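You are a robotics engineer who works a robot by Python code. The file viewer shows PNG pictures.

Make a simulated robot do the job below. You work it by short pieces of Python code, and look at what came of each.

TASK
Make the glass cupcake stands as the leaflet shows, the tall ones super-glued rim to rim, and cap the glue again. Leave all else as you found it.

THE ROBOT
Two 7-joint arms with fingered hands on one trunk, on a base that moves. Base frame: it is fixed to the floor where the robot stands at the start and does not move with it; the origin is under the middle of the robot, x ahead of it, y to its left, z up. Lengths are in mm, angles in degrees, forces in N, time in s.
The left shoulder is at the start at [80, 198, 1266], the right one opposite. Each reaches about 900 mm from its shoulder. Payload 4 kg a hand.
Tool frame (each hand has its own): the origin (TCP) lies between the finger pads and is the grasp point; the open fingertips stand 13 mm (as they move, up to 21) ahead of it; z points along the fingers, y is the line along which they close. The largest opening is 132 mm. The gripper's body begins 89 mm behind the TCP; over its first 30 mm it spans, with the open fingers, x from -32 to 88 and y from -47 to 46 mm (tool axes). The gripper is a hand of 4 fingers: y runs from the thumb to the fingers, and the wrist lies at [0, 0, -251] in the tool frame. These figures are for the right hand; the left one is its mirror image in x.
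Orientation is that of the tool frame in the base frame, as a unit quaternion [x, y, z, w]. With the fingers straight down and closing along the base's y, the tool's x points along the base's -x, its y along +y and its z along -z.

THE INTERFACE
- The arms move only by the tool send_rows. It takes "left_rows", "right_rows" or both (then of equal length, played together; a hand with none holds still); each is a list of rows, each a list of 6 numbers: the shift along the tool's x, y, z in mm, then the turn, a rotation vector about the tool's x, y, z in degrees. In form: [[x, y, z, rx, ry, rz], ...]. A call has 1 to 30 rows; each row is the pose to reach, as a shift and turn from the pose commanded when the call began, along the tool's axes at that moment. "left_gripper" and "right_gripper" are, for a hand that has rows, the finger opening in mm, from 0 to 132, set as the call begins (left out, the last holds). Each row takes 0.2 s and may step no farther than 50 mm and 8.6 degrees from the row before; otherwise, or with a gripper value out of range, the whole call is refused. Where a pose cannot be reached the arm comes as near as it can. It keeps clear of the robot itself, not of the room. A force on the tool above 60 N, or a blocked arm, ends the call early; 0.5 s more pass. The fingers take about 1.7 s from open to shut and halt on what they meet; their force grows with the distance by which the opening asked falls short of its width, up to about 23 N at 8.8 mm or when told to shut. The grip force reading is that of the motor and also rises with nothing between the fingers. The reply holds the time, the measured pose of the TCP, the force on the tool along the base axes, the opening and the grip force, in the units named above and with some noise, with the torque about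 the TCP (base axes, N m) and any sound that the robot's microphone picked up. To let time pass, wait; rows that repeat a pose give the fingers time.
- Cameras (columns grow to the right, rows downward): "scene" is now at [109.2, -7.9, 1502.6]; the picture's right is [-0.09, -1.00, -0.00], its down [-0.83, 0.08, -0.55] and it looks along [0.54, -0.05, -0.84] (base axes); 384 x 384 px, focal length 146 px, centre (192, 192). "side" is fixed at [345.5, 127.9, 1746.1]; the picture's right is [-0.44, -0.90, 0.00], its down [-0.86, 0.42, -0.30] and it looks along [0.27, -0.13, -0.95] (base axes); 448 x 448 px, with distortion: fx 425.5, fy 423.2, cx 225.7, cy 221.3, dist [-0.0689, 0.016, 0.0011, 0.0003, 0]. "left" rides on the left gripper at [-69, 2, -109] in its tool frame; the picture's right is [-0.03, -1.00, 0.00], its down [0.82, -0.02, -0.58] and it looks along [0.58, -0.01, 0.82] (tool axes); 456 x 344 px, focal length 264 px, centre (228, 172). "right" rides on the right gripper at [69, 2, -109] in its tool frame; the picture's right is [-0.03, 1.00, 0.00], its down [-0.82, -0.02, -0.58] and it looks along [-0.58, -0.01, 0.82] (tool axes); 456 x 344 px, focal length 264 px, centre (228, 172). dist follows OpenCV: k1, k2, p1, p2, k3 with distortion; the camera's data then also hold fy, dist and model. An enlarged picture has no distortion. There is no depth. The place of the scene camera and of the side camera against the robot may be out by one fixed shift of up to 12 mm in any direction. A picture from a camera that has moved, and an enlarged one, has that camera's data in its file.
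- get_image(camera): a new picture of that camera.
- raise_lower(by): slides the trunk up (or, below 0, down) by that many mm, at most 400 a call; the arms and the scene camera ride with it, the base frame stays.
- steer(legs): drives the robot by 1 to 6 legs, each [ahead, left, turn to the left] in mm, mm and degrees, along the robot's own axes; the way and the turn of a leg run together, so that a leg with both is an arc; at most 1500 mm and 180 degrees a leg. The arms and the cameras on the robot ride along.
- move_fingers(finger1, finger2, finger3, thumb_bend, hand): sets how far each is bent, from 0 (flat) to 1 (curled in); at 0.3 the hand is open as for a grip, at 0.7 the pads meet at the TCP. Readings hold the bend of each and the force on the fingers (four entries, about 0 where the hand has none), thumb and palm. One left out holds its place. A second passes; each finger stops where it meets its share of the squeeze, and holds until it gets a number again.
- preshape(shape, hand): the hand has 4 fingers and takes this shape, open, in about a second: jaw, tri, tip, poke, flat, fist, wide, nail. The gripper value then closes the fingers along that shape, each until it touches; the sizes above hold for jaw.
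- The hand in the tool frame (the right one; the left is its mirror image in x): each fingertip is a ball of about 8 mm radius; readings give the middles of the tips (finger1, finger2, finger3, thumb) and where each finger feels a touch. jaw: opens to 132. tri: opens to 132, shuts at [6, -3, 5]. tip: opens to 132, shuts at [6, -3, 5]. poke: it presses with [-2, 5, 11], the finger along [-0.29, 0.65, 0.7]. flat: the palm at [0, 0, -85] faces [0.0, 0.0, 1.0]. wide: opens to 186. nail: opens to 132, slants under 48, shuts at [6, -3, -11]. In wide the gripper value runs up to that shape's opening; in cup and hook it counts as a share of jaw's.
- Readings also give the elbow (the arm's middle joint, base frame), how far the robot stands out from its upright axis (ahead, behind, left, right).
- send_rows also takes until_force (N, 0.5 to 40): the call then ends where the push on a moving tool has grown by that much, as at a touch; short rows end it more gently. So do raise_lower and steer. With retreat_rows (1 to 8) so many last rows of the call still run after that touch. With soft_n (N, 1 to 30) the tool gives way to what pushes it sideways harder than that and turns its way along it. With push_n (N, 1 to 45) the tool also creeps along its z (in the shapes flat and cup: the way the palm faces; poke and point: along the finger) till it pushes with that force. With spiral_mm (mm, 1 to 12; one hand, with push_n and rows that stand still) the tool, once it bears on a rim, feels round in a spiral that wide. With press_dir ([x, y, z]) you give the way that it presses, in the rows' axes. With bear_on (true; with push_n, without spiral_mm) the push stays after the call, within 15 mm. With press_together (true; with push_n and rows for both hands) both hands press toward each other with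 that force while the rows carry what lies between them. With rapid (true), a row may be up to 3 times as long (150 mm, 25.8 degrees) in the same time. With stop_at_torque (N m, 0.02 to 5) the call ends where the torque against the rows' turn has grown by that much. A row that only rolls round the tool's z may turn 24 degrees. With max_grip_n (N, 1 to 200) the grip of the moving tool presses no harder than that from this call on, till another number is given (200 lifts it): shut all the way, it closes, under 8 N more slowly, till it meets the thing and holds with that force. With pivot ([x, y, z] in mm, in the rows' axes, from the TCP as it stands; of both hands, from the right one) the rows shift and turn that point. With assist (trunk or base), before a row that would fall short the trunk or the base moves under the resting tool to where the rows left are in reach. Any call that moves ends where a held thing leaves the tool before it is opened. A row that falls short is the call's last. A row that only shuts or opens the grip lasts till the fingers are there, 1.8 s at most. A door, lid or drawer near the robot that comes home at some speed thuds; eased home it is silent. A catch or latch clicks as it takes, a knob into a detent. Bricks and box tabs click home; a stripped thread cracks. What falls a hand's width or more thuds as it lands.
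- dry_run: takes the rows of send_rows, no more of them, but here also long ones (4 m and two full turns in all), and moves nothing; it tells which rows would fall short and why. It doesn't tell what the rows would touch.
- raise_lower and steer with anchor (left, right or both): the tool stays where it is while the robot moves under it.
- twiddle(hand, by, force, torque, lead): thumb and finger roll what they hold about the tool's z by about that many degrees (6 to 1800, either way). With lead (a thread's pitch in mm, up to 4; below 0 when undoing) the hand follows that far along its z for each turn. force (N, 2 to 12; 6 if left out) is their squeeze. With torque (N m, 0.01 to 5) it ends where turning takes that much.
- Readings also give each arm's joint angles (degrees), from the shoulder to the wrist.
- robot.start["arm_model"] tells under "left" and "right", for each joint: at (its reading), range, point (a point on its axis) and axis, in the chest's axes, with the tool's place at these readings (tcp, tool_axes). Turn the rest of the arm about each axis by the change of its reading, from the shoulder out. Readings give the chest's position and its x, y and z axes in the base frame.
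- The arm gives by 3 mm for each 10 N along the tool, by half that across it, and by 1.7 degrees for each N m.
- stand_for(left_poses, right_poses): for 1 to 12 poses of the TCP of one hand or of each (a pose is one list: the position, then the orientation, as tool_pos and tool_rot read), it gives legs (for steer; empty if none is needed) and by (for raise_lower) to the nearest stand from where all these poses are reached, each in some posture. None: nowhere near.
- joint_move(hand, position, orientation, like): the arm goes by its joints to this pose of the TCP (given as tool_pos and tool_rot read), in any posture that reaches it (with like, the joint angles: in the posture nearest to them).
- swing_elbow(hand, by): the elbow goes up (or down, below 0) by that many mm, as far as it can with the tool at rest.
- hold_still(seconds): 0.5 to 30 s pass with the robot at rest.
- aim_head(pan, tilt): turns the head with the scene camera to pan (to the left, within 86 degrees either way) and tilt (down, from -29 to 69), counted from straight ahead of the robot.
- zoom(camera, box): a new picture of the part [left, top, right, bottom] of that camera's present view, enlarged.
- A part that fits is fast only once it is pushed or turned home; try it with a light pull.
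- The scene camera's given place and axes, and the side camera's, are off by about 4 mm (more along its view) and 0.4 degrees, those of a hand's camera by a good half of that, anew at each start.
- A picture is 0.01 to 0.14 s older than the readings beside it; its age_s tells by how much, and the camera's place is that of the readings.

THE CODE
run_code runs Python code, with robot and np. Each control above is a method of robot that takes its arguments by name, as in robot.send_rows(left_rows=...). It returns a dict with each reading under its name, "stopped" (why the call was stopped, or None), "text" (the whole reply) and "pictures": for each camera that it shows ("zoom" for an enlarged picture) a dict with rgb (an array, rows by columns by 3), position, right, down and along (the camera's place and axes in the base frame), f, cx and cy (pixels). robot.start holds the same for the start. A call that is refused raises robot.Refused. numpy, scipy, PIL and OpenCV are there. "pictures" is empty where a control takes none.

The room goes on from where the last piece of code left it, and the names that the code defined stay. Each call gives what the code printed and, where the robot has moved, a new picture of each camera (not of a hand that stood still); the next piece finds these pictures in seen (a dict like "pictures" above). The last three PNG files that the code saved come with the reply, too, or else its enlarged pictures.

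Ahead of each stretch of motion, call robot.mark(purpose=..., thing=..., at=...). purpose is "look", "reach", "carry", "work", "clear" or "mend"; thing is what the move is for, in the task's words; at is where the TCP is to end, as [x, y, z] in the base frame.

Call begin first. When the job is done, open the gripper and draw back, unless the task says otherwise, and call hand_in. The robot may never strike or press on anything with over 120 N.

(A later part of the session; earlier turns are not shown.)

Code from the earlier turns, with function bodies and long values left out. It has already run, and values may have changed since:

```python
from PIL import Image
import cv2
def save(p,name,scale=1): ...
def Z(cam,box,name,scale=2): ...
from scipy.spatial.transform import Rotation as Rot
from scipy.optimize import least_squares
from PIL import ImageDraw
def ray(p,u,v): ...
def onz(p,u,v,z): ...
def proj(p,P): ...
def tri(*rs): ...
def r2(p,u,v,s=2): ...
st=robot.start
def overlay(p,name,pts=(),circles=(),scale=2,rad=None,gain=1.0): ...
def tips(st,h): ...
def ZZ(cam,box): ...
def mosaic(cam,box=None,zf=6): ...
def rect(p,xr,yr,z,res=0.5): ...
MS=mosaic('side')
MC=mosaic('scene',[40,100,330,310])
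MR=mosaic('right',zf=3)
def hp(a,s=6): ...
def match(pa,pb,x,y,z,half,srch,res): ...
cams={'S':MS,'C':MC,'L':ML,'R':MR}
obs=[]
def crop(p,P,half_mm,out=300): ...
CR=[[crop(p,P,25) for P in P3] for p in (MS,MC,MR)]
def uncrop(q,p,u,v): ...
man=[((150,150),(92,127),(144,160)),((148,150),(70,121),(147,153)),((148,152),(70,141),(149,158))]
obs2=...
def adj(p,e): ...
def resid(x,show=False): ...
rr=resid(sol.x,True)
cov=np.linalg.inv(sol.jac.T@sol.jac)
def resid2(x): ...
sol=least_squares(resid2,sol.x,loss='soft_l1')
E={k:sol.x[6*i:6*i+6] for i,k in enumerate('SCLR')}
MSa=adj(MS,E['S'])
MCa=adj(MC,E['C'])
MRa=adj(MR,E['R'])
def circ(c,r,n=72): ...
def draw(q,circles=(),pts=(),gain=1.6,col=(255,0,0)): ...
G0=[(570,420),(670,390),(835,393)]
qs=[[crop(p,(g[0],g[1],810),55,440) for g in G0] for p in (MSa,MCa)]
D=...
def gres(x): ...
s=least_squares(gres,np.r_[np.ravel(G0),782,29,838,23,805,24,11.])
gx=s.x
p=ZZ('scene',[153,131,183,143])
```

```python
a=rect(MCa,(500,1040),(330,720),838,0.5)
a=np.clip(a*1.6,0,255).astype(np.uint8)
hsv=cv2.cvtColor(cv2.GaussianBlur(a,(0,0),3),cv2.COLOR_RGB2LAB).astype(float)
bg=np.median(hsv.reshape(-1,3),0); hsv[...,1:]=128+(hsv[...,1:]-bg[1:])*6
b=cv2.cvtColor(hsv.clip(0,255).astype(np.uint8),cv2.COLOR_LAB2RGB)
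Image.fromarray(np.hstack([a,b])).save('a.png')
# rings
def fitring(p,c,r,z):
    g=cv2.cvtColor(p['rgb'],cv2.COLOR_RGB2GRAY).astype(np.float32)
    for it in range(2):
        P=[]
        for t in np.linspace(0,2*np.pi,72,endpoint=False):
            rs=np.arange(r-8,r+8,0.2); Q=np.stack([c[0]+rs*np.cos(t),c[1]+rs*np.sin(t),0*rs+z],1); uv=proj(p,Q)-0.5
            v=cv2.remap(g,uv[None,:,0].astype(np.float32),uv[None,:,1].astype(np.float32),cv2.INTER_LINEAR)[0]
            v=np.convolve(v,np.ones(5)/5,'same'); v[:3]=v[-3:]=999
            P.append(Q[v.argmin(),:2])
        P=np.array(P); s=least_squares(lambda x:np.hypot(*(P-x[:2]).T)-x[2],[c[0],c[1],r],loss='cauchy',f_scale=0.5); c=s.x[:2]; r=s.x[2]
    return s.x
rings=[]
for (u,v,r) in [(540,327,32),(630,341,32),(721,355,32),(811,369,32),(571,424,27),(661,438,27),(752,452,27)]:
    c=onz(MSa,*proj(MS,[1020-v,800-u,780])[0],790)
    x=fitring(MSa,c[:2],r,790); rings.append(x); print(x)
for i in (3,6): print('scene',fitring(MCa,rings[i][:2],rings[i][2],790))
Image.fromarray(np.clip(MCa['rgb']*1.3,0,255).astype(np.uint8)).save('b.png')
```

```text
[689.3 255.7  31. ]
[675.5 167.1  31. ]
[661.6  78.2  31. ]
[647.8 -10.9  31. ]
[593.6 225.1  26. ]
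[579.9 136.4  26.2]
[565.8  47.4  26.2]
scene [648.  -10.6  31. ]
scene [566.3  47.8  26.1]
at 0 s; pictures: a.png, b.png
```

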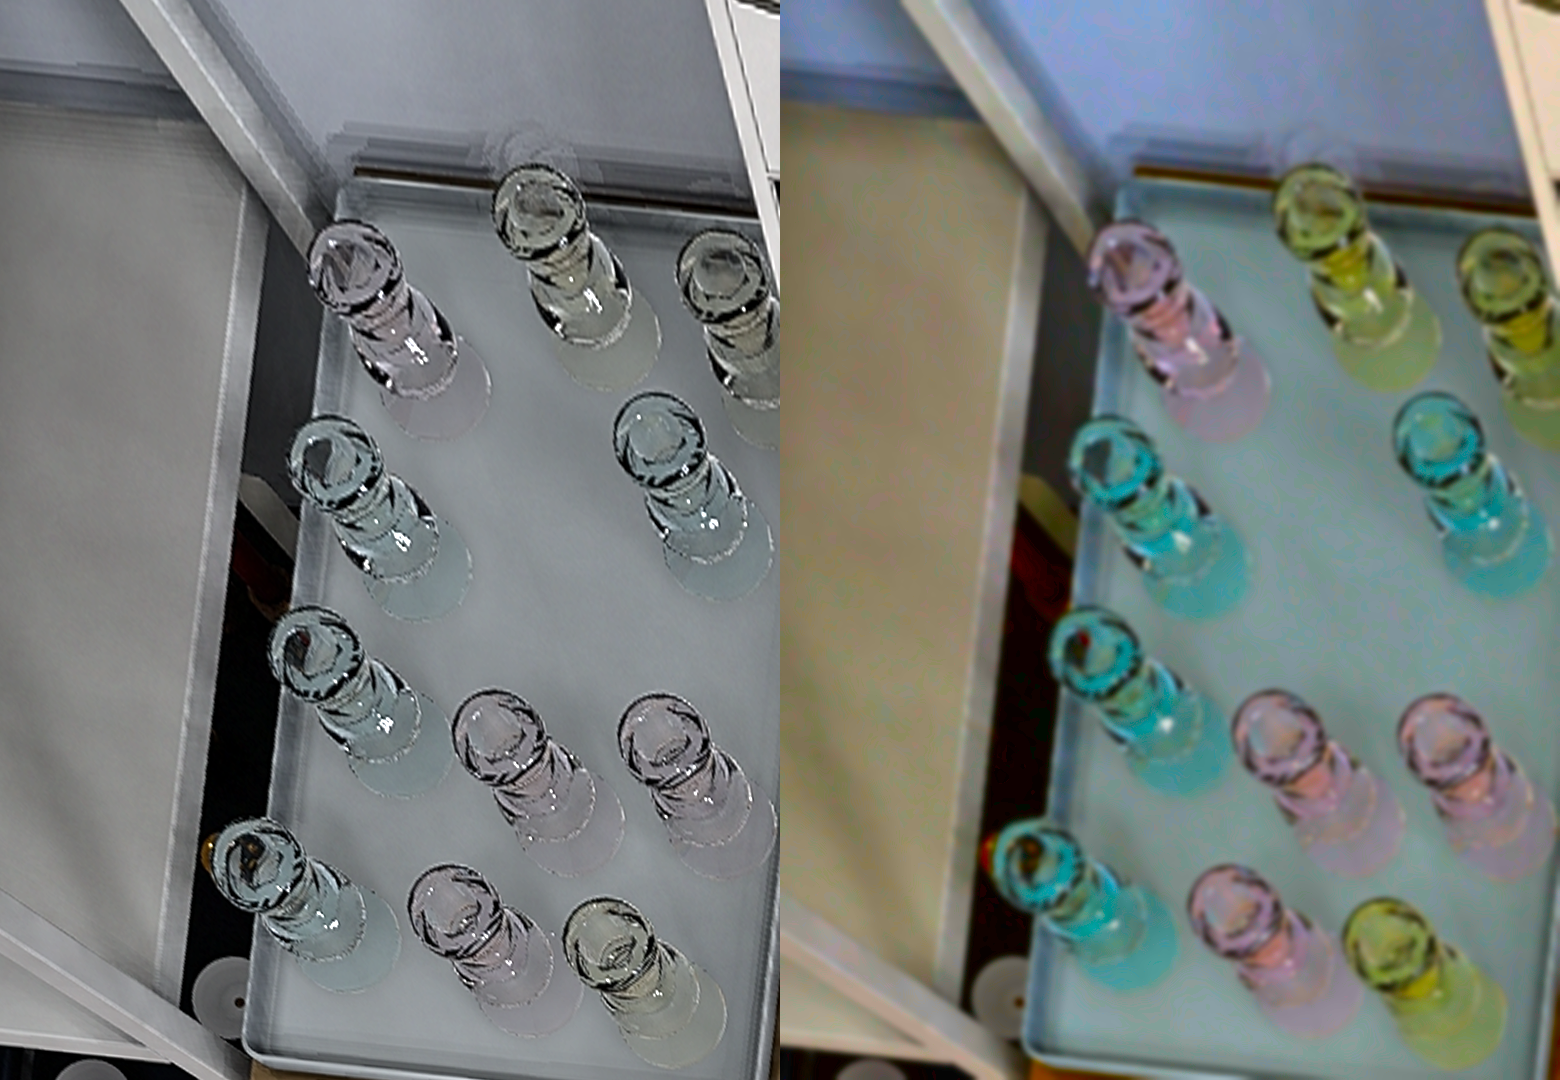

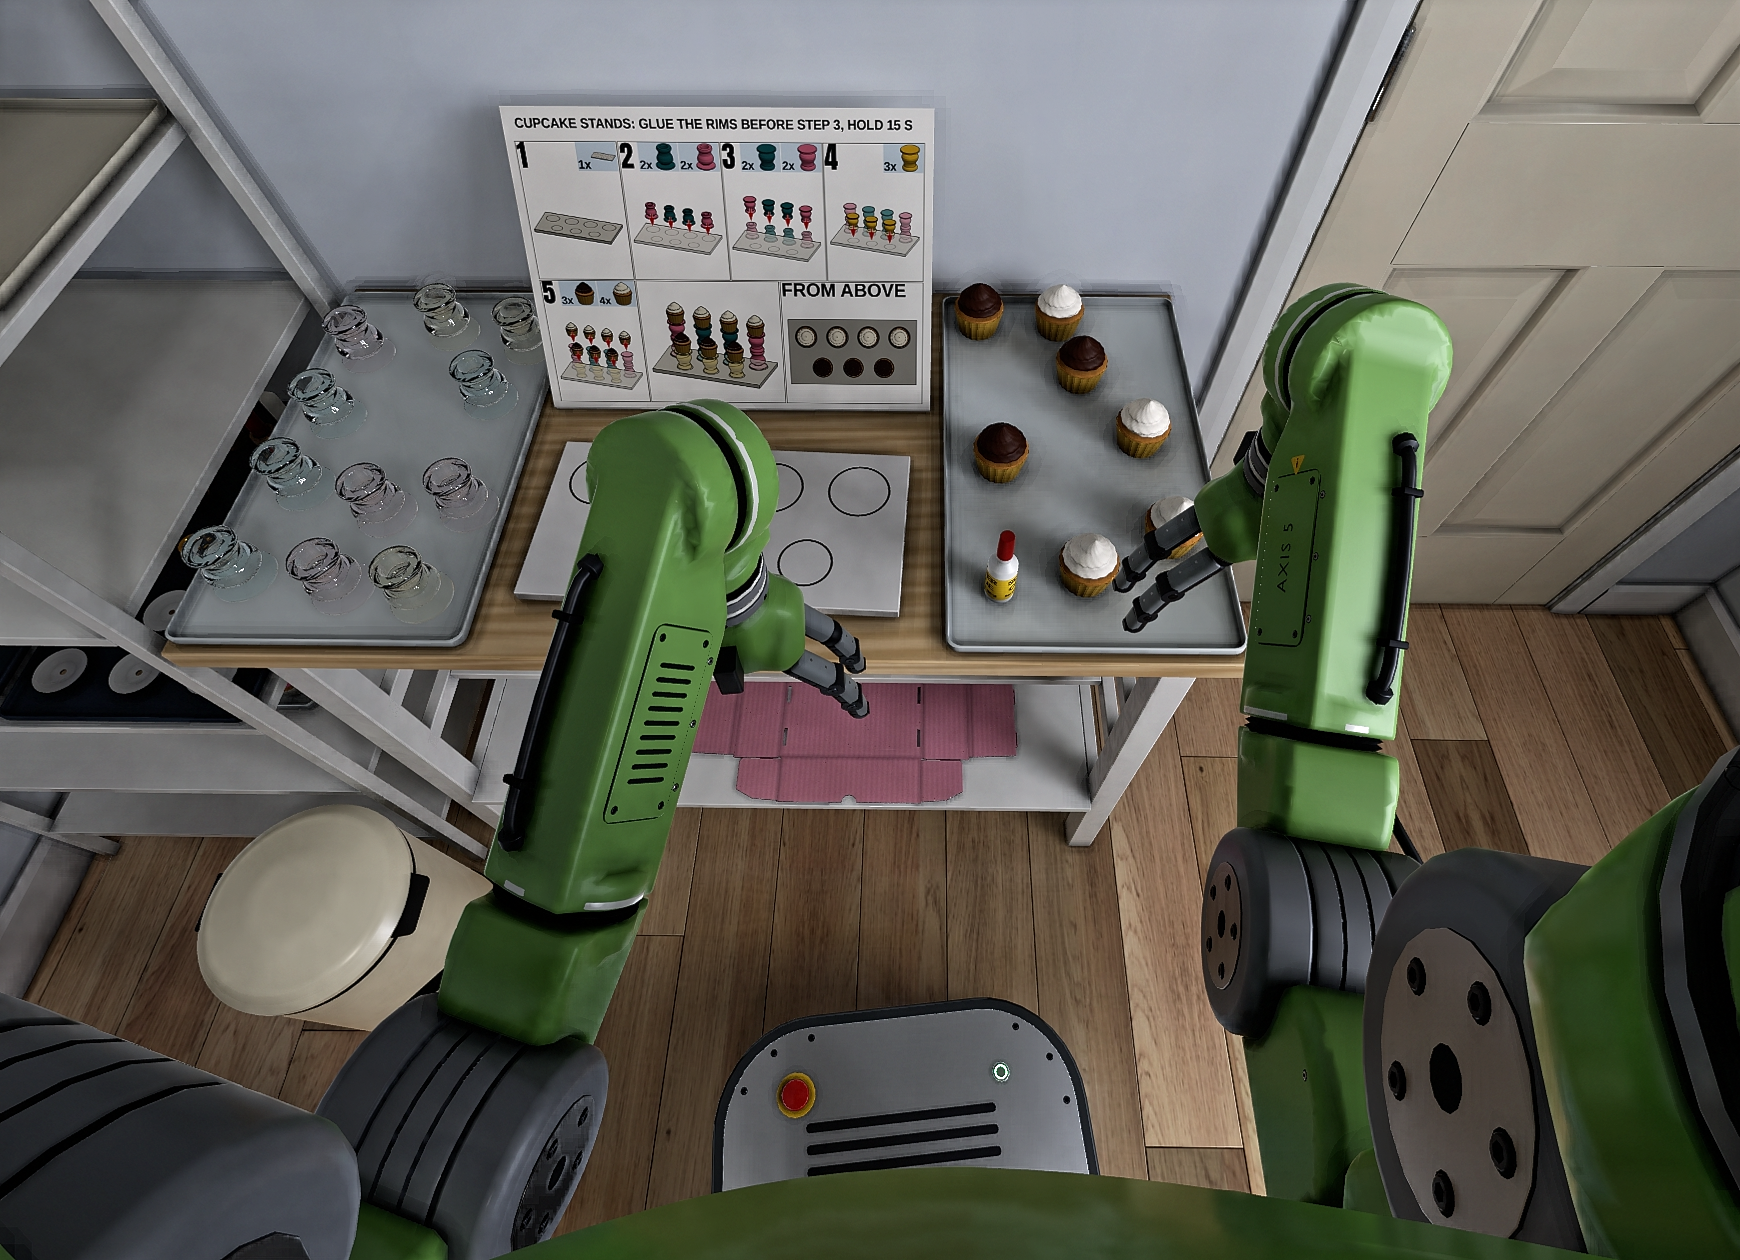

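```python
GL=dict(Pfar=(906.5,542.5),Y1=(934,450),Y2=(902.5,359),Tr=(820,390),Tl1=(808.5,552),Tl2=(713.5,561),Pm=(672.5,470.5),Pr=(670,388),Tf=(608,590.5),Pf=(585,492),Yf=(568,415))
sd=robot.start['pictures']['side']; sda=adj(sd,E['S'])
cor={'TL':((500,106),(7.5,98.5)),'TR':((934,109),(210.5,39.3)),'BR':((930,410),(233.6,157.3)),'BL':((553,408),(70,210))}
LF={}
for k,(c,s_) in cor.items():
    P,e=tri(ray(MCa,*c),ray(sda,*s_)); LF[k]=P; print(k,P,e)
qs2=[[crop(p,LF[k],20,300) for k in LF] for p in (MSa,MCa)]
Image.fromarray(np.vstack([np.hstack([draw(c,pts=[LF[k]]) for k,c in zip(LF,row)]) for row in qs2])).save('a.png')
for nm,uv,z in [('table BL',(355,289),778),('table BR',(1175,291),778),('table FL',(162,655),778),('table FR',(1243,666),778),('post foot',(505,845),0),('leg foot',(1080,845),0),('bin R',(490,890),0)]:
    print(nm,onz(MCa,*uv,z))
# vertical posts: intersect plane of the line with table-parallel lines
for nm,uvs in [('front post',[(0,540),(250,690),(490,835)]),('back post',[(140,0),(335,300)])]:
    for uv in uvs:
        o,d=ray(MCa,*uv); print(nm,'azim',np.degrees(np.arctan2(d[1],d[0])).round(2))
B=(520,-138)
qb=[crop(p,(B[0],B[1],825),60,640) for p in (MSa,MCa)]
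Image.fromarray(np.hstack([draw(c,gain=1.3) for c in qb])).save('b.png')
Image.fromarray(np.clip(rect(MSa,(0,700),(-100,1000),0,1.0)*1.5,0,255).astype(np.uint8)).save('c.png')
```

```text
TL [ 958.9  302.4 1038.9] [1.7, 1.7]
TR [ 905.2 -112.1 1042.6] [0.2, 0.2]
BR [760.1 -96.6 780.9] [0.0, 0.0]
BL [808.5 321.1 778.3] [2.5, 2.5]
table BL [1033.2  593.   778. ]
table BR [ 928.7 -421.6  778. ]
table FL [531.3 647.3 778. ]
table FR [ 420.8 -349.7  778. ]
post foot [559.1 635.8   0. ]
leg foot [ 462.7 -332.9    0. ]
bin R [487.5 649.2   0. ]
front post azim 56.18
front post azim 55.64
front post azim 54.64
back post azim 33.7
back post azim 34.26
at 0 s; pictures: a.png, b.png, c.png
```

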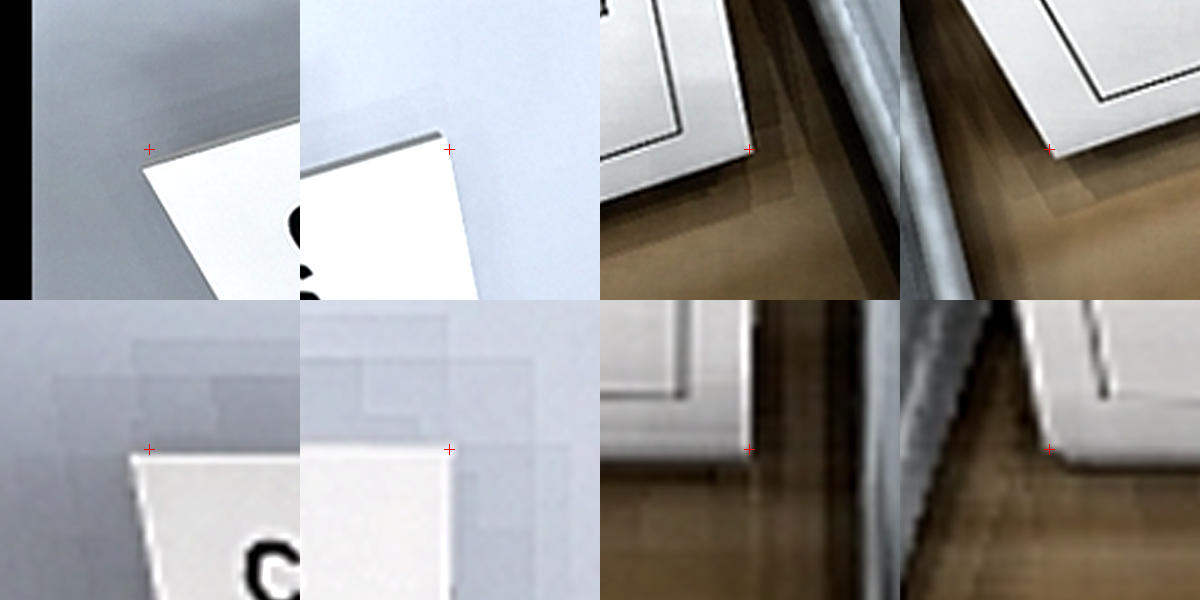

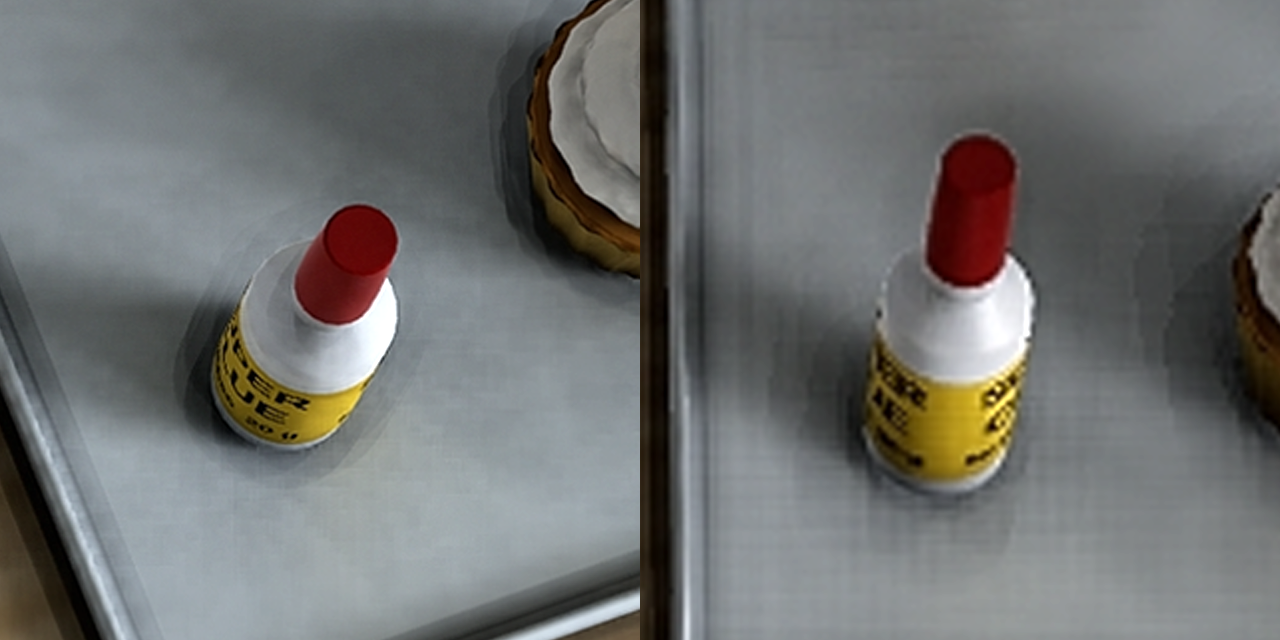

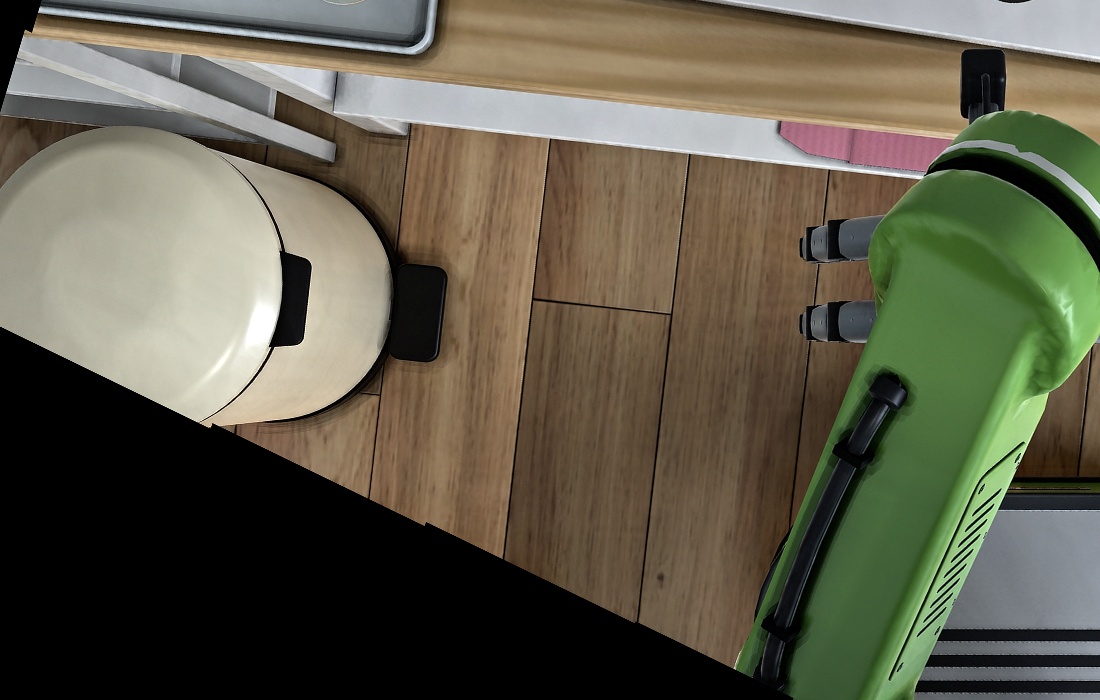

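```python
P,e=tri(ray(qb[0],361,240),ray(qb[1],979-640,166)); print('cap top',P,e)
bc=P[:2]
prof=[(780,14.5),(785,15),(815,15),(822,15),(838,7.5),(842,7.7),(P[2],6.5)]
Image.fromarray(np.hstack([draw(c,[circ((*bc,z),r,40) for z,r in prof],gain=1.3,col=(0,0,255)) for c in qb])).save('a.png')
CK0={'Wn':(527,-223),'Wr':(564,-315),'Wm':(692,-315),'Wf':(876,-265),'Cn':(675,-162),'Cm':(790,-272),'Cf':(890,-170)}
qc=[[crop(p,(*c,820),45,220) for c in CK0.values()] for p in (MSa,MCa)]
Image.fromarray(np.vstack([np.hstack([draw(c,gain=1.8) for c in row]) for row in qc])).save('b.png')
q1=[crop(MSa,(692,-315,815),45,500),crop(MCa,(692,-315,815),45,500),crop(MRa,(692,-315,815),45,500)]
cprof=[(780,21),(811,28),(817,30),(822,26)]
Image.fromarray(np.hstack([draw(c,[circ((692,-315,z),r,60) for z,r in cprof],gain=1.4,col=(0,0,255)) for c in q1])).save('c.png')
```

```text
cap top [ 520.  -136.9  876.7] [0.1, 0.1]
at 0 s; pictures: a.png, b.png, c.png
```

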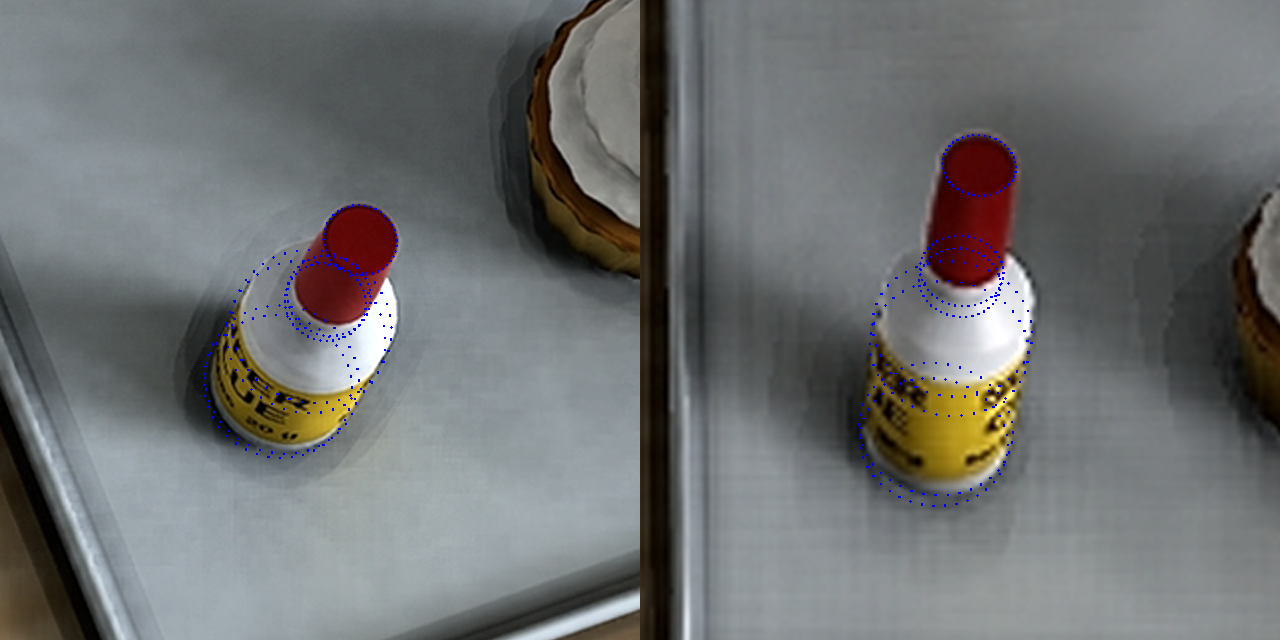

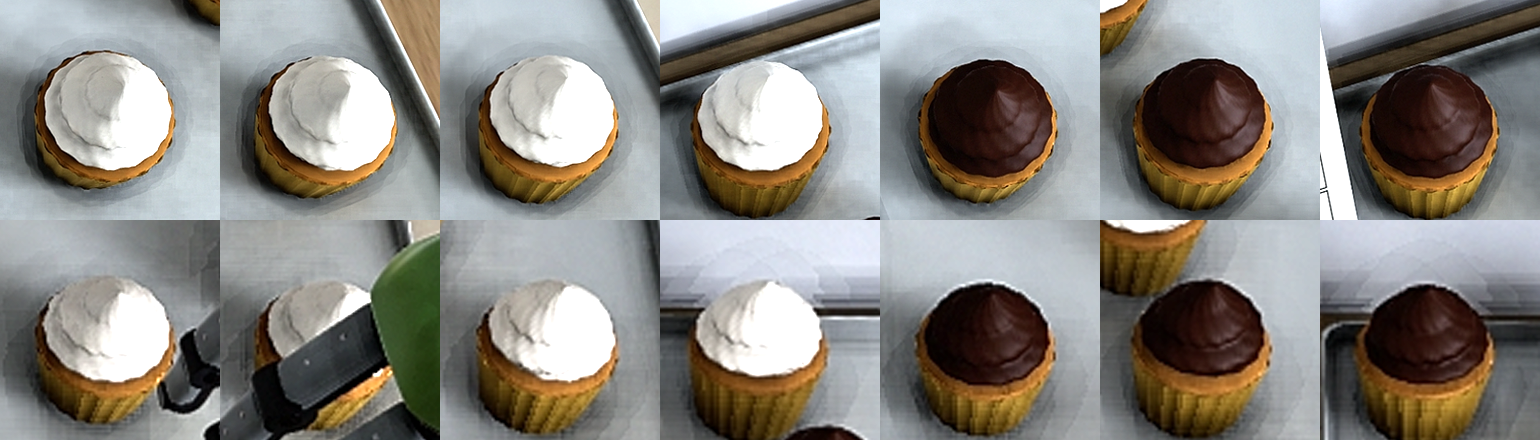

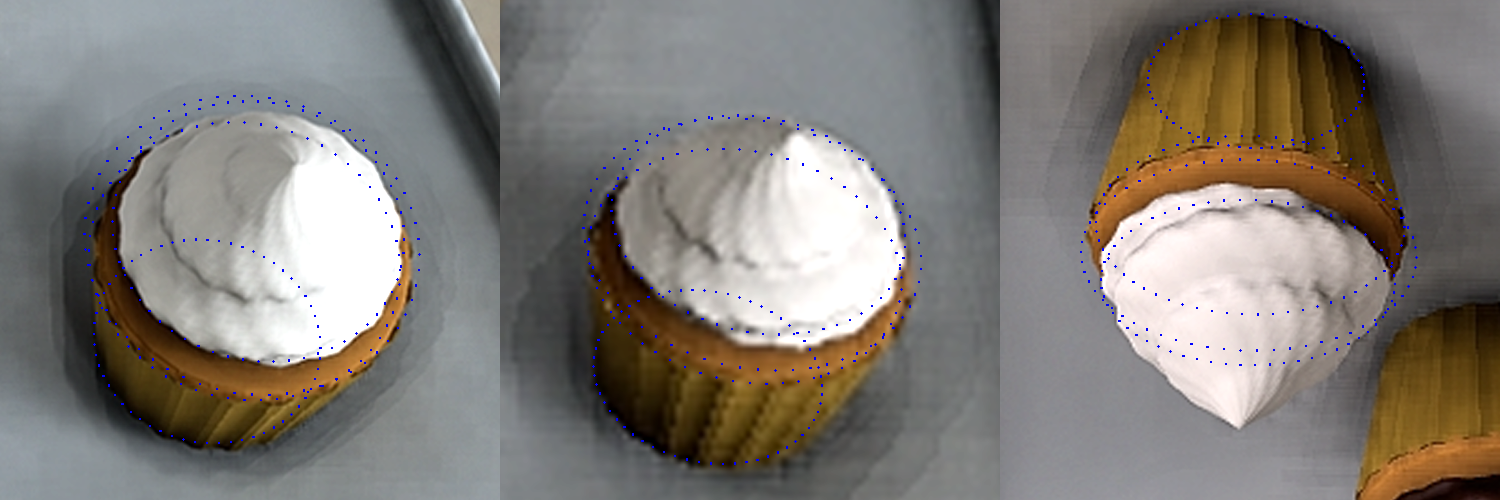

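```python
AM=robot.start['arm_model']
TH=np.radians(-6.3); U=np.array([np.cos(TH),np.sin(TH),0]); V=np.array([-np.sin(TH),np.cos(TH),0]); ZUP=np.array([0,0,1.])
def uv2(u,v,z): return U*u+V*v+ZUP*z
def touv(P): return np.array([P[0]*U[0]+P[1]*U[1],P[0]*V[0]+P[1]*V[1]]+list(P[2:]))
def rotm(ax,a):
    K=np.array([[0,-ax[2],ax[1]],[ax[2],0,-ax[0]],[-ax[1],ax[0],0]]); return np.eye(3)+np.sin(a)*K+(1-np.cos(a))*K@K
MOD={}
for h in AM:
    m=AM[h]; ax=np.array(m['axis']); ax/=np.linalg.norm(ax,axis=1)[:,None]
    MOD[h]=dict(at=np.array(m['at']),rg=np.array(m['range']),pt=np.array(m['point']),ax=ax,tcp=np.array(m['tcp']),R=Rot.from_matrix(np.array(m['tool_axes']).T).as_matrix())
def fk(h,q,ch):
    m=MOD[h]; R=ch[1].copy(); t=ch[0].copy(); pts=[];axs=[]
    for i in range(7):
        pts.append(R@m['pt'][i]+t); axs.append(R@m['ax'][i])
        Ri=rotm(m['ax'][i],np.radians(q[i]-m['at'][i])); t=t+R@(m['pt'][i]-Ri@m['pt'][i]); R=R@Ri
    return R@m['tcp']+t,R@m['R'],np.array(pts),np.array(axs)
def chest(u,v,z,hd=-6.3): return (uv2(u,v,z),rotm(ZUP,np.radians(hd)))
def chest_of(st): return (np.array(st['chest position'],float),Rot.from_matrix(np.array(st['chest axes']).T).as_matrix())
def ik(h,P,R,ch,q0,it=60,bias=0.0,mg=0):
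    m=MOD[h]; q=np.array(q0,float); lo=m['rg'][:,0]+mg; hi=m['rg'][:,1]-mg; mid=(lo+hi)/2; half=(hi-lo)/2
    for k in range(it):
        p,Rr,pts,axs=fk(h,q,ch)
        e=np.r_[P-p,200*Rot.from_matrix(R@Rr.T).as_rotvec()]
        if np.linalg.norm(e)<0.05 and (k>3 or not bias): break
        J=np.vstack([np.cross(axs,p-pts).T,200*axs.T])
        free=np.ones(7,bool)
        for _ in range(3):
            Jf=J*free; Ji=Jf.T@np.linalg.inv(Jf@Jf.T+25*np.eye(6)); dq=np.degrees(Ji@e)
            if bias and k<4: dq+=(np.eye(7)-Ji@Jf)@(-bias*((q-mid)/half)**3*free)
            bad=free&(((q<=lo+1e-6)&(dq<0))|((q>=hi-1e-6)&(dq>0)))
            if not bad.any(): break
            free&=~bad
        dq*=min(1,15/max(1e-9,np.abs(dq).max())); q=np.clip(q+dq*free,lo,hi)
    p,Rr,pts,axs=fk(h,q,ch)
    return q,np.linalg.norm(P-p),np.degrees(np.linalg.norm(Rot.from_matrix(R@Rr.T).as_rotvec()))
def frame(z,x):
    z=np.array(z,float);z/=np.linalg.norm(z); x=np.array(x,float); x=x-z*(x@z); x/=np.linalg.norm(x); return np.stack([x,np.cross(z,x),z],1)
def dirv(az,el=0): # azimuth from the table's depth axis, to the left; elevation up
    a=np.radians(az);e=np.radians(el); return (U*np.cos(a)+V*np.sin(a))*np.cos(e)+ZUP*np.sin(e)
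def pose(h,z,camdir): # tool frame with the camera side along camdir
    return frame(z,np.array(camdir)*(1 if h=='right' else -1))
def down(h,camaz): return pose(h,-ZUP,dirv(camaz))
ch0=chest_of(st)
for h in MOD: print(fk(h,st[h+'_joint angles'],ch0)[0],st[h+'_tool_pos'])
rng=np.random.default_rng(0)
def allik(h,P,R,ch,n=12):
    sols=[]
    for k in range(n):
        rg=MOD[h]['rg']; q0=rg[:,0]+(rg[:,1]-rg[:,0])*(0.1+0.8*rng.random(7))
        q,e,a=ik(h,P,R,ch,q0,80)
        if e<1 and a<.5: sols.append(q)
    return sols
ch=chest(200,200,1265)
for nm in ['Y1','Tf','Yf']:
    print(nm); 
    for q in allik('left',np.r_[GL[nm],832],down('left',180),ch,8): print('  ',q)
```

```text
[380.   76.5 911. ] [380.6, 77.1, 910.5]
[ 430.5 -293.9  910.8] [431.5, -293.9, 910.2]
Y1
   [ 14.2  69.3 -10.4  25.2 148.5 101.5  44.4]
   [ 14.2  68.5  -1.5  13.   29.  -96.  -75.1]
   [ 14.2  68.5  -1.5  13.   29.  -95.9 -75.2]
Tf
   [  44.4  -26.1   68.5   67.3   55.  -141.5  -79.4]
   [  44.4  -35.4   88.9   48.1   45.  -127.   -89.4]
   [ 44.4 -16.3  49.4  82.7 112.9 156.1 -21.5]
   [  44.4  -35.6   89.3   47.7   44.8 -126.7  -89.5]
Yf
   [  17.7  -39.5   51.5  104.6   69.4 -158.8  -38.3]
   [ 17.8 -65.7  89.1  78.4 134.6 127.4  26.9]
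   [  17.7  -60.9   82.4   83.3   48.5 -132.4  -59.2]
   [  17.7  -38.6   50.1  105.5   70.8 -160.2  -37. ]
at 0 s; pictures: none, as the robot has not moved
```

```python
RB=[r[:2] for r in rings[:4]]; RF=[r[:2] for r in rings[4:]]
qL0=np.array(st['left_joint angles']); qR0=np.array(st['right_joint angles'])
seedL=np.array([10,10,40,50,125,130,10.]); seedR=np.array([0,10,40,50,125,130,0.])
T=[('left',k,np.r_[g,844],170) for k,g in GL.items()]+[('left','b%d'%i,np.r_[g,z],170) for i,g in enumerate(RB) for z in (854,940)]
T+=[('left','Yfh',np.r_[GL['Yf'],930],170)]
T+=[('right','b%d'%i,np.r_[g,z],180) for i,g in enumerate(RB) for z in (910,1000)]+[('right','f%d'%i,np.r_[g,z],180) for i,g in enumerate(RF) for z in (850,950)]
T+=[('right',k,np.r_[g,z],180) for k,g in CK0.items() for z in (815,900)]
for (u,v) in [(160,200),(200,200),(230,200)]:
  for z in (1200,1265,1330,1400):
    ch=chest(u,v,z); bad=[]
    for h,k,P,az in T:
        q,e,a=ik(h,P,down(h,az),ch,seedL if h=='left' else seedR,60,mg=1)
        if e>1 or a>.5: bad.append('%s:%s@%d(%d,%d)'%(h[0],k,P[2],e,a))
    print(u,v,z,' '.join(bad))
```

```text
160 200 1200 l:Pfar@844(11,1) l:Y1@844(20,2) l:b0@940(16,2) l:b1@940(6,0) l:Yfh@930(22,9) r:b1@1000(3,0) r:b2@1000(41,2) r:b3@910(6,1) r:b3@1000(44,12) r:f0@950(17,2) r:f1@950(28,9) r:f2@950(28,12) r:Wn@900(12,4) r:Wf@815(43,4) r:Wf@900(34,4) r:Cf@815(32,2) r:Cf@900(23,2)
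160 200 1265 l:Pfar@844(23,1) l:Y1@844(30,2) l:Yfh@930(3,1) r:b2@1000(7,1) r:b3@1000(18,4) r:f1@950(3,1) r:f2@950(8,3) r:Wf@815(55,4) r:Wf@900(41,4) r:Cf@815(44,3) r:Cf@900(29,2)
160 200 1330 l:Pfar@844(37,2) l:Y1@844(44,3) l:Y2@844(15,1) r:Wf@815(73,4) r:Wf@900(51,4) r:Cm@815(13,0) r:Cf@815(62,4) r:Cf@900(40,3)
160 200 1400 l:Pfar@844(63,3) l:Y1@844(70,4) l:Y2@844(41,2) r:Wf@815(101,5) r:Wf@900(68,4) r:Cm@815(41,2) r:Cm@900(7,0) r:Cf@815(90,5) r:Cf@900(57,3)
200 200 1200 l:b0@940(24,7) l:b1@940(21,5) l:b2@940(4,0) l:Yfh@930(28,8) r:b1@1000(34,2) r:b2@910(10,2) r:b2@1000(43,14) r:b3@910(14,4) r:b3@1000(43,17) r:f0@950(26,6) r:f1@950(28,11) r:f2@950(28,12) r:Wn@900(14,5) r:Wr@900(3,0) r:Wf@815(12,1)
200 200 1265 l:Yfh@930(2,0) r:b1@1000(3,0) r:b2@1000(20,5) r:b3@1000(23,8) r:f1@950(8,2) r:f2@950(9,3) r:Wf@815(24,1) r:Wf@900(6,0) r:Cf@815(12,0)
200 200 1330 l:Pfar@844(9,0) l:Y1@844(14,0) r:Wf@815(43,2) r:Wf@900(20,1) r:Cf@815(31,2) r:Cf@900(5,1)
200 200 1400 l:Pfar@844(34,2) l:Y1@844(39,2) l:Y2@844(10,0) r:Wf@815(71,3) r:Wf@900(37,2) r:Cm@815(11,0) r:Cf@815(57,3) r:Cf@900(26,1)
230 200 1200 l:Yf@844(1,0) l:b0@940(25,10) l:b1@940(24,8) l:b2@940(17,3) l:Yfh@930(50,7) r:b0@1000(3,0) r:b1@910(3,0) r:b1@1000(45,10) r:b2@910(14,4) r:b2@1000(43,17) r:b3@910(16,6) r:b3@1000(42,18) r:f0@950(27,9) r:f1@950(28,12) r:f2@950(27,12) r:Wn@900(13,5) r:Wr@900(9,2) r:Cn@900(7,1)
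230 200 1265 l:b0@940(3,1) l:Yfh@930(10,2) r:b1@1000(16,3) r:b2@1000(23,8) r:b3@1000(24,9) r:f0@950(2,0) r:f1@950(9,3) r:f2@950(8,3)
230 200 1330 r:b3@1000(2,0) r:Wf@815(20,1) r:Cf@815(9,0)
230 200 1400 l:Pfar@844(12,0) l:Y1@844(17,1) r:Wf@815(48,2) r:Wf@900(15,1) r:Cf@815(36,2) r:Cf@900(1,0)
at 0 s; pictures: none, as the robot has not moved
```

```python
ch=chest(230,200,1350)
def show(h,name,P,R,seed,ch=ch):
    q,e,a=ik(h,P,R,ch,seed,100,bias=3,mg=1); pts=fk(h,q,ch)[2]
    print(h[0],name,q,'err %.1f %.1f'%(e,a),'elbow',touv(pts[3]),'wrist',touv(pts[5])); return q
BOT=np.array([520.5,-137.0])
q=show('left','pick Pm',np.r_[GL['Pm'],844],down('left',180),seedL)
for hv in (200,260):
  for hz in (1000,1060):
    for cam in ('up','back','down'):
        cd={'up':ZUP,'back':-U,'down':-ZUP}[cam]
        show('left','HO %d %d %s'%(hv,hz,cam),uv2(620,hv+20,hz),pose('left',-V,cd),q)
        show('right','HO %d %d %s'%(hv,hz,cam),uv2(620,hv-20,hz),pose('right',V,cd),seedR)
for az in (-30,-45,-60):
    qq=show('left','bottle az%d'%az,np.r_[BOT,808],pose('left',dirv(az,-15),ZUP),[-50,20,40,60,150,60,0])
    for i in (3,0):
        show('left','  glue b%d'%i,np.r_[RB[i],905]+30*dirv(az),pose('left',dirv(az,-15),-ZUP),qq)
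```

```text
l pick Pm [ 25.  -23.5  47.8  79.4 132.6 130.5  17.6] err 0.0 0.0 elbow [ 340.4  412.7 1058. ] wrist [ 616.8  541.6 1095.3]
l HO 200 1000 up [ 11.3  -9.1  94.    3.  163.  163.   79. ] err 85.0 37.8 elbow [ 449.6  426.2 1205.4] wrist [ 747.3  486.  1158.5]
r HO 200 1000 up [ 11.4  -9.   94.    3.  163.  163.   78.9] err 85.5 37.8 elbow [ 449.7  -25.6 1205.8] wrist [ 747.4  -85.8 1159.5]
l HO 200 1000 back [ 11.3  -9.1  94.    3.  163.  163.  -11. ] err 85.0 37.8 elbow [ 449.6  426.3 1205.4] wrist [ 747.2  486.  1158.4]
r HO 200 1000 back [ 11.4  -9.   94.    3.  163.  163.  -11.1] err 85.5 37.8 elbow [ 449.7  -25.6 1205.8] wrist [ 747.5  -85.8 1159.5]
l HO 200 1000 down [  11.3   -9.1   94.     3.   163.   163.  -100.9] err 84.9 37.8 elbow [ 449.6  426.2 1205.5] wrist [ 747.3  485.9 1158.5]
r HO 200 1000 down [  11.4   -9.    94.     3.   163.   163.  -101.1] err 85.5 37.8 elbow [ 449.7  -25.7 1205.8] wrist [ 747.4  -85.9 1159.4]
l HO 200 1060 up [ 10.9  -7.6  94.    3.  163.  163.   80.7] err 79.7 38.2 elbow [ 453.6  426.  1209.4] wrist [ 752.8  483.8 1170.7]
r HO 200 1060 up [ 11.   -7.4  94.    3.  163.  163.   80.6] err 80.0 38.3 elbow [ 453.8  -25.4 1209.9] wrist [ 753.1  -83.7 1171.9]
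l HO 200 1060 back [ 10.9  -7.6  94.    3.  163.  163.   -9.3] err 79.7 38.2 elbow [ 453.6  426.  1209.4] wrist [ 752.8  483.9 1170.6]
r HO 200 1060 back [ 11.   -7.4  94.    3.  163.  163.   -9.5] err 80.0 38.3 elbow [ 453.8  -25.4 1209.9] wrist [ 753.1  -83.7 1171.9]
l HO 200 1060 down [ -0.8   7.8  -3.7 137.3 163.  163.  -30.2] err 13.1 42.5 elbow [ 379.5  396.9 1018.9] wrist [ 597.9  394.2 1234.9]
r HO 200 1060 down [ -0.6   8.4  -5.1 137.8 163.  163.  -30.5] err 12.4 42.5 elbow [ 379.     3.6 1018.7] wrist [ 598.3    6.  1234. ]
l HO 260 1000 up [ 20.3  -6.   94.    3.  163.  163.   70.4] err 113.0 39.2 elbow [ 450.6  450.6 1213.4] wrist [ 737.2  556.7 1182.8]
r HO 260 1000 up [  3.   -9.1  89.9   3.  163.  163.   87.2] err 71.7 40.5 elbow [ 453.3   -4.7 1193.5] wrist [ 752.5  -20.4 1125.3]
l HO 260 1000 back [ 20.3  -6.   94.    3.  163.  163.  -19.6] err 112.9 39.1 elbow [ 450.6  450.6 1213.4] wrist [ 737.2  556.7 1182.8]
r HO 260 1000 back [ -7.7   8.9  -1.9 131.1 163.  163.   59.2] err 58.6 42.6 elbow [ 390.4   13.9 1022.2] wrist [ 618.3   44.9 1225.9]
l HO 260 1000 down [  8.3  28.2 -25.  146.  163.  163.  -43.2] err 136.5 48.4 elbow [ 432.3  416.  1036.6] wrist [ 617.1  443.3 1280.5]
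r HO 260 1000 down [ -6.9  20.4 -24.8 138.4 163.  163.  -35. ] err 42.7 43.0 elbow [ 390.    12.7 1022.8] wrist [ 632.3   42.1 1209.6]
l HO 260 1060 up [ 14.1   1.9  94.    3.  163.  163.   85.1] err 116.3 40.0 elbow [ 472.4  439.  1235.7] wrist [ 770.1  513.7 1247.7]
r HO 260 1060 up [  2.5 -10.4  94.    3.  163.  163.   90.6] err 73.1 41.0 elbow [ 448.8   -3.1 1202.3] wrist [ 751.   -16.2 1148.4]
l HO 260 1060 back [ 14.1   1.9  94.    3.  163.  163.   -5. ] err 116.3 40.0 elbow [ 472.4  439.  1235.7] wrist [ 770.1  513.8 1247.6]
r HO 260 1060 back [ -9.9  10.9   0.3 138.2 163.  163.   71.9] err 51.3 40.8 elbow [ 407.1   20.  1027.8] wrist [ 590.2   52.  1272.6]
l HO 260 1060 down [ 14.1   1.9  94.    3.  163.  163.  -94.9] err 116.1 40.0 elbow [ 472.4  439.  1235.7] wrist [ 770.1  513.7 1247.6]
r HO 260 1060 down [ -9.8  21.6 -21.  146.  163.  163.  -16.9] err 38.0 41.6 elbow [ 406.8   19.8 1026.7] wrist [ 601.7   53.5 1261.8]
l bottle az-30 [-87.9   3.5  13.3  48.7  74.2  64.3   2.1] err 0.0 0.0 elbow [ 312.1  304.8 1032.2] wrist [322.1  42.2 873.1]
l   glue b3 [ -56.7  -45.1   78.8   35.4   74.    30.1 -170.9] err 0.0 0.0 elbow [ 311.   394.3 1111.9] wrist [460.9 166.7 970. ]
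l   glue b0 [  13.1  -31.3    4.6  110.1   88.1  -50.2 -160.2] err 0.0 0.0 elbow [ 181.6  368.2 1040.3] wrist [472.9 436.2 970. ]
l bottle az-45 [-80.4  -3.2   7.4  64.5  75.2  39.6   5.8] err 0.0 0.0 elbow [ 315.2  359.7 1017.6] wrist [360.6  92.5 873.1]
l   glue b3 [ -45.2  -43.4   64.4   53.8   63.9    0.2 -153.9] err 0.0 0.0 elbow [ 293.6  413.  1084.3] wrist [494.7 210.8 970. ]
l   glue b0 [  22.6  -20.5   -1.4  108.6   97.8  -79.8 -154.6] err 0.0 0.0 elbow [ 227.4  364.  1023.5] wrist [506.7 480.2 970. ]
l bottle az-60 [-69.1   2.5 -13.3  80.9  59.3  11.5  27.7] err 0.0 0.0 elbow [ 312.6  387.6 1010.6] wrist [410.9 131.1 873.1]
l   glue b3 [ -33.7   -5.9   -9.7  104.5   69.2  -34.2 -145.4] err 0.0 0.0 elbow [ 285.5  413.4 1011.6] wrist [538.8 244.6 970. ]
l   glue b0 [  25.6   -7.9   -8.4  105.1  107.2 -103.2 -147.8] err 0.0 0.0 elbow [ 276.4  382.3 1012.5] wrist [550.7 514.  970. ]
at 0 s; pictures: none, as the robot has not moved
```

```python
seedN=np.array([15,-10,50,60,45,-120,-60.])
q=show('left','pick Pm',np.r_[GL['Pm'],844],down('left',180),seedN)
for hu in (600,):
 for hv in (200,260):
  for hz in (1000,):
    for cam in ('up','back','down'):
        cd={'up':ZUP,'back':-U,'down':-ZUP}[cam]
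        show('left','HO %d %d %s'%(hv,hz,cam),uv2(hu,hv+20,hz),pose('left',-V,cd),[15,-10,30,70,135,-120,-60])
        show('right','HO %d %d %s'%(hv,hz,cam),uv2(hu,hv-20,hz),pose('right',V,cd),[15,-10,30,70,135,-120,-60])
for (u,v,z) in [(230,200,1330),(230,200,1360),(215,200,1330)]:
    ch_=chest(u,v,z); bad=[]
    for h,k,P,az in T:
        q,e,a=ik(h,P,down(h,az),ch_,seedN,60,mg=1)
        if e>1 or a>.5: bad.append('%s:%s@%d(%d,%d)'%(h[0],k,P[2],e,a))
    print(u,v,z,' '.join(bad))
print(robot.stand_for(left_poses=[list(map(float,np.r_[GL[k],844,Rot.from_matrix(down('left',180)).as_quat()])) for k in GL])['text'])
```

```text
l pick Pm [  25.   -27.3   55.4   73.4   44.9 -126.9  -70. ] err 0.0 0.0 elbow [ 339.3  412.1 1069.8] wrist [ 616.7  541.6 1095.3]
l HO 200 1000 up [  14.1  -29.9   46.1   70.5  137.  -131.2   44.5] err 0.0 0.0 elbow [ 306.5  397.3 1053.3] wrist [ 599.8  471.3 1000. ]
r HO 200 1000 up [  14.3  -29.8   46.    70.4  137.1 -131.5   44.6] err 0.0 0.0 elbow [ 306.9    3.3 1053.4] wrist [600.1 -71.3 999.9]
l HO 200 1000 back [  14.1  -24.2   34.    79.8  137.7 -131.3  -42.5] err 0.0 0.0 elbow [ 304.3  396.7 1037.5] wrist [599.9 471.3 999.9]
r HO 200 1000 back [  14.3  -24.1   34.    79.8  137.9 -131.5  -42.3] err 0.0 0.0 elbow [ 304.5    3.9 1037.7] wrist [ 600.   -71.3 1000. ]
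l HO 200 1000 down [  14.1  -19.4   24.3   86.7  138.2 -131.3 -130.5] err 0.0 0.0 elbow [ 303.3  396.5 1027.4] wrist [600.  471.3 999.9]
r HO 200 1000 down [  14.3  -19.4   24.3   86.6  138.4 -131.5 -130.4] err 0.0 0.0 elbow [ 303.4    4.2 1027.6] wrist [ 600.   -71.3 1000. ]
l HO 260 1000 up [  24.6  -27.3   48.9   64.1  152.  -152.6   59.4] err 0.0 0.0 elbow [ 325.6  405.6 1058.1] wrist [ 599.9  531.3 1000. ]
r HO 260 1000 up [   2.8  -30.8   44.5   73.3  127.2 -113.5   34.4] err 0.0 0.0 elbow [ 297.5    3.4 1051.4] wrist [600.1 -11.3 999.9]
l HO 260 1000 back [  24.6  -21.5   36.1   74.5  153.7 -152.7  -26.8] err 0.0 0.0 elbow [ 323.1  404.4 1040.4] wrist [599.9 531.3 999.9]
r HO 260 1000 back [   2.8  -25.2   32.9   82.1  127.3 -113.5  -52.8] err 0.0 0.0 elbow [ 295.3    3.5 1036.7] wrist [ 600.   -11.3 1000. ]
l HO 260 1000 down [  24.6  -16.4   25.5   82.2  154.7 -152.7 -114.4] err 0.0 0.0 elbow [ 322.   403.9 1028.9] wrist [600.  531.3 999.9]
r HO 260 1000 down [   2.8  -20.6   23.6   88.6  127.4 -113.5 -141. ] err 0.0 0.0 elbow [ 294.3    3.6 1027.2] wrist [ 600.   -11.3 1000. ]
230 200 1330 r:b3@1000(2,0) r:Wf@815(22,1) r:Cf@815(7,0)
230 200 1360 r:Wf@815(34,2) r:Wf@900(2,0) r:Cf@815(21,1)
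215 200 1330 l:Y1@844(1,0) r:Wf@815(33,2) r:Wf@900(4,1) r:Cf@815(21,1)
legs: [[150.0, 300.0, 0.0], [0.0, 0.0, -60.0]]
by: 0.0
at 0 s; pictures: scene, side
```

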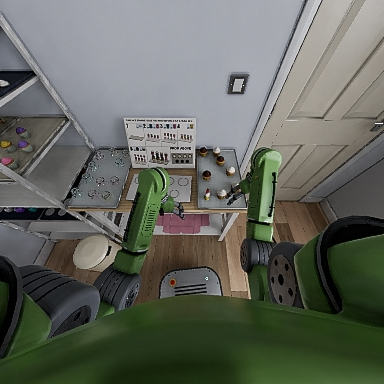

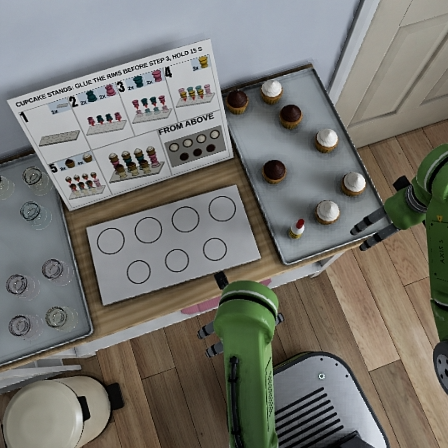

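```python
ch1=(ch0[0]+[0,0,60],ch0[1])
Rz=rotm(ZUP,np.radians(6.3))
PL=ch1[0]*[1,1,0]+[401,259,970]; RL=Rz@down('left',180)
PR=ch1[0]*[1,1,0]+[370,-270,990]; RR=Rz@down('right',180)
for h,P,R,q0 in (('left',PL,RL,qL0),('right',PR,RR,qR0)):
    q=show(h,'t',P,R,seedN,ch1)
    for s_ in np.linspace(0,1,11):
        p,Rr,pts,_=fk(h,q0+(q-q0)*s_,ch1); print('   ',p,Rr[:,2].round(2),pts[5])
    if h=='left': qLt=q
    else: qRt=q
```

```text
l t [  10.7  -41.9   91.3   66.9   68.4 -157.6  -32.3] err 0.0 0.0 elbow [  95.3  215.9 1118.4] wrist [ 372.1  300.7 1221.3]
    [380.   76.5 971. ] [ 0. -0. -1.] [ 379.8   76.6 1222.3]
    [ 470.2  191.1 1006.2] [ 0.3  0.4 -0.9] [ 386.7   93.6 1222.2]
    [ 546.5  266.  1097.7] [ 0.6  0.6 -0.5] [ 392.6  111.1 1222.1]
    [ 598.   279.9 1210.2] [ 0.8  0.6 -0.1] [ 397.5  128.9 1222. ]
    [ 623.8  233.5 1300.8] [0.9 0.3 0.3] [ 401.4  147.  1221.9]
    [ 627.9  150.1 1335.4] [ 0.9 -0.1  0.5] [ 404.3  165.3 1221.8]
    [ 614.6   68.  1300.8] [ 0.8 -0.5  0.3] [ 406.1  183.7 1221.7]
    [ 584.9   25.4 1210.1] [ 0.7 -0.7 -0.1] [ 406.9  202.3 1221.6]
    [ 537.8   46.3 1097.3] [ 0.5 -0.7 -0.5] [ 406.6  220.9 1221.5]
    [ 474.5  131.2 1005.5] [ 0.3 -0.4 -0.9] [ 405.2  239.5 1221.4]
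    [402.9 257.9 970. ] [ 0.  0. -1.] [ 402.8  258.  1221.3]
r t [  14.   -50.8   94.    75.9   73.4 -163.   -30.7] err 3.1 1.3 elbow [ 112.6 -189.6 1121.3] wrist [ 394.2 -227.9 1238.1]
    [ 430.5 -293.9  970.8] [ 0.  0. -1.] [ 430.4 -293.9 1222.1]
    [ 436.5 -419.7 1007. ] [ 0.1 -0.5 -0.9] [ 423.7 -291.3 1222.7]
    [ 469.2 -501.7 1100.8] [ 0.2 -0.8 -0.5] [ 417.  -288.7 1223.5]
    [ 519.4 -512.4 1216.5] [ 0.4 -0.9 -0. ] [ 410.5 -286.1 1224.5]
    [ 572.2 -450.  1310.5] [ 0.7 -0.7  0.3] [ 404.  -283.6 1225.8]
    [ 610.5 -338.7 1347.7] [ 0.8 -0.2  0.5] [ 397.5 -281.2 1227.3]
    [ 619.9 -219.5 1314.6] [0.9 0.2 0.3] [ 391.2 -278.8 1229.1]
    [ 593.  -135.7 1224.4] [ 0.8  0.6 -0. ] [ 384.9 -276.5 1231. ]
    [ 532.5 -116.7 1112. ] [ 0.6  0.6 -0.5] [ 378.8 -274.2 1233.2]
    [ 451.9 -168.3 1020.8] [ 0.3  0.4 -0.8] [ 372.7 -272.  1235.6]
    [ 372.1 -271.1  986.9] [ 0. -0. -1.] [ 366.8 -269.8 1238.1]
at 0 s; pictures: none, as the robot has not moved
```

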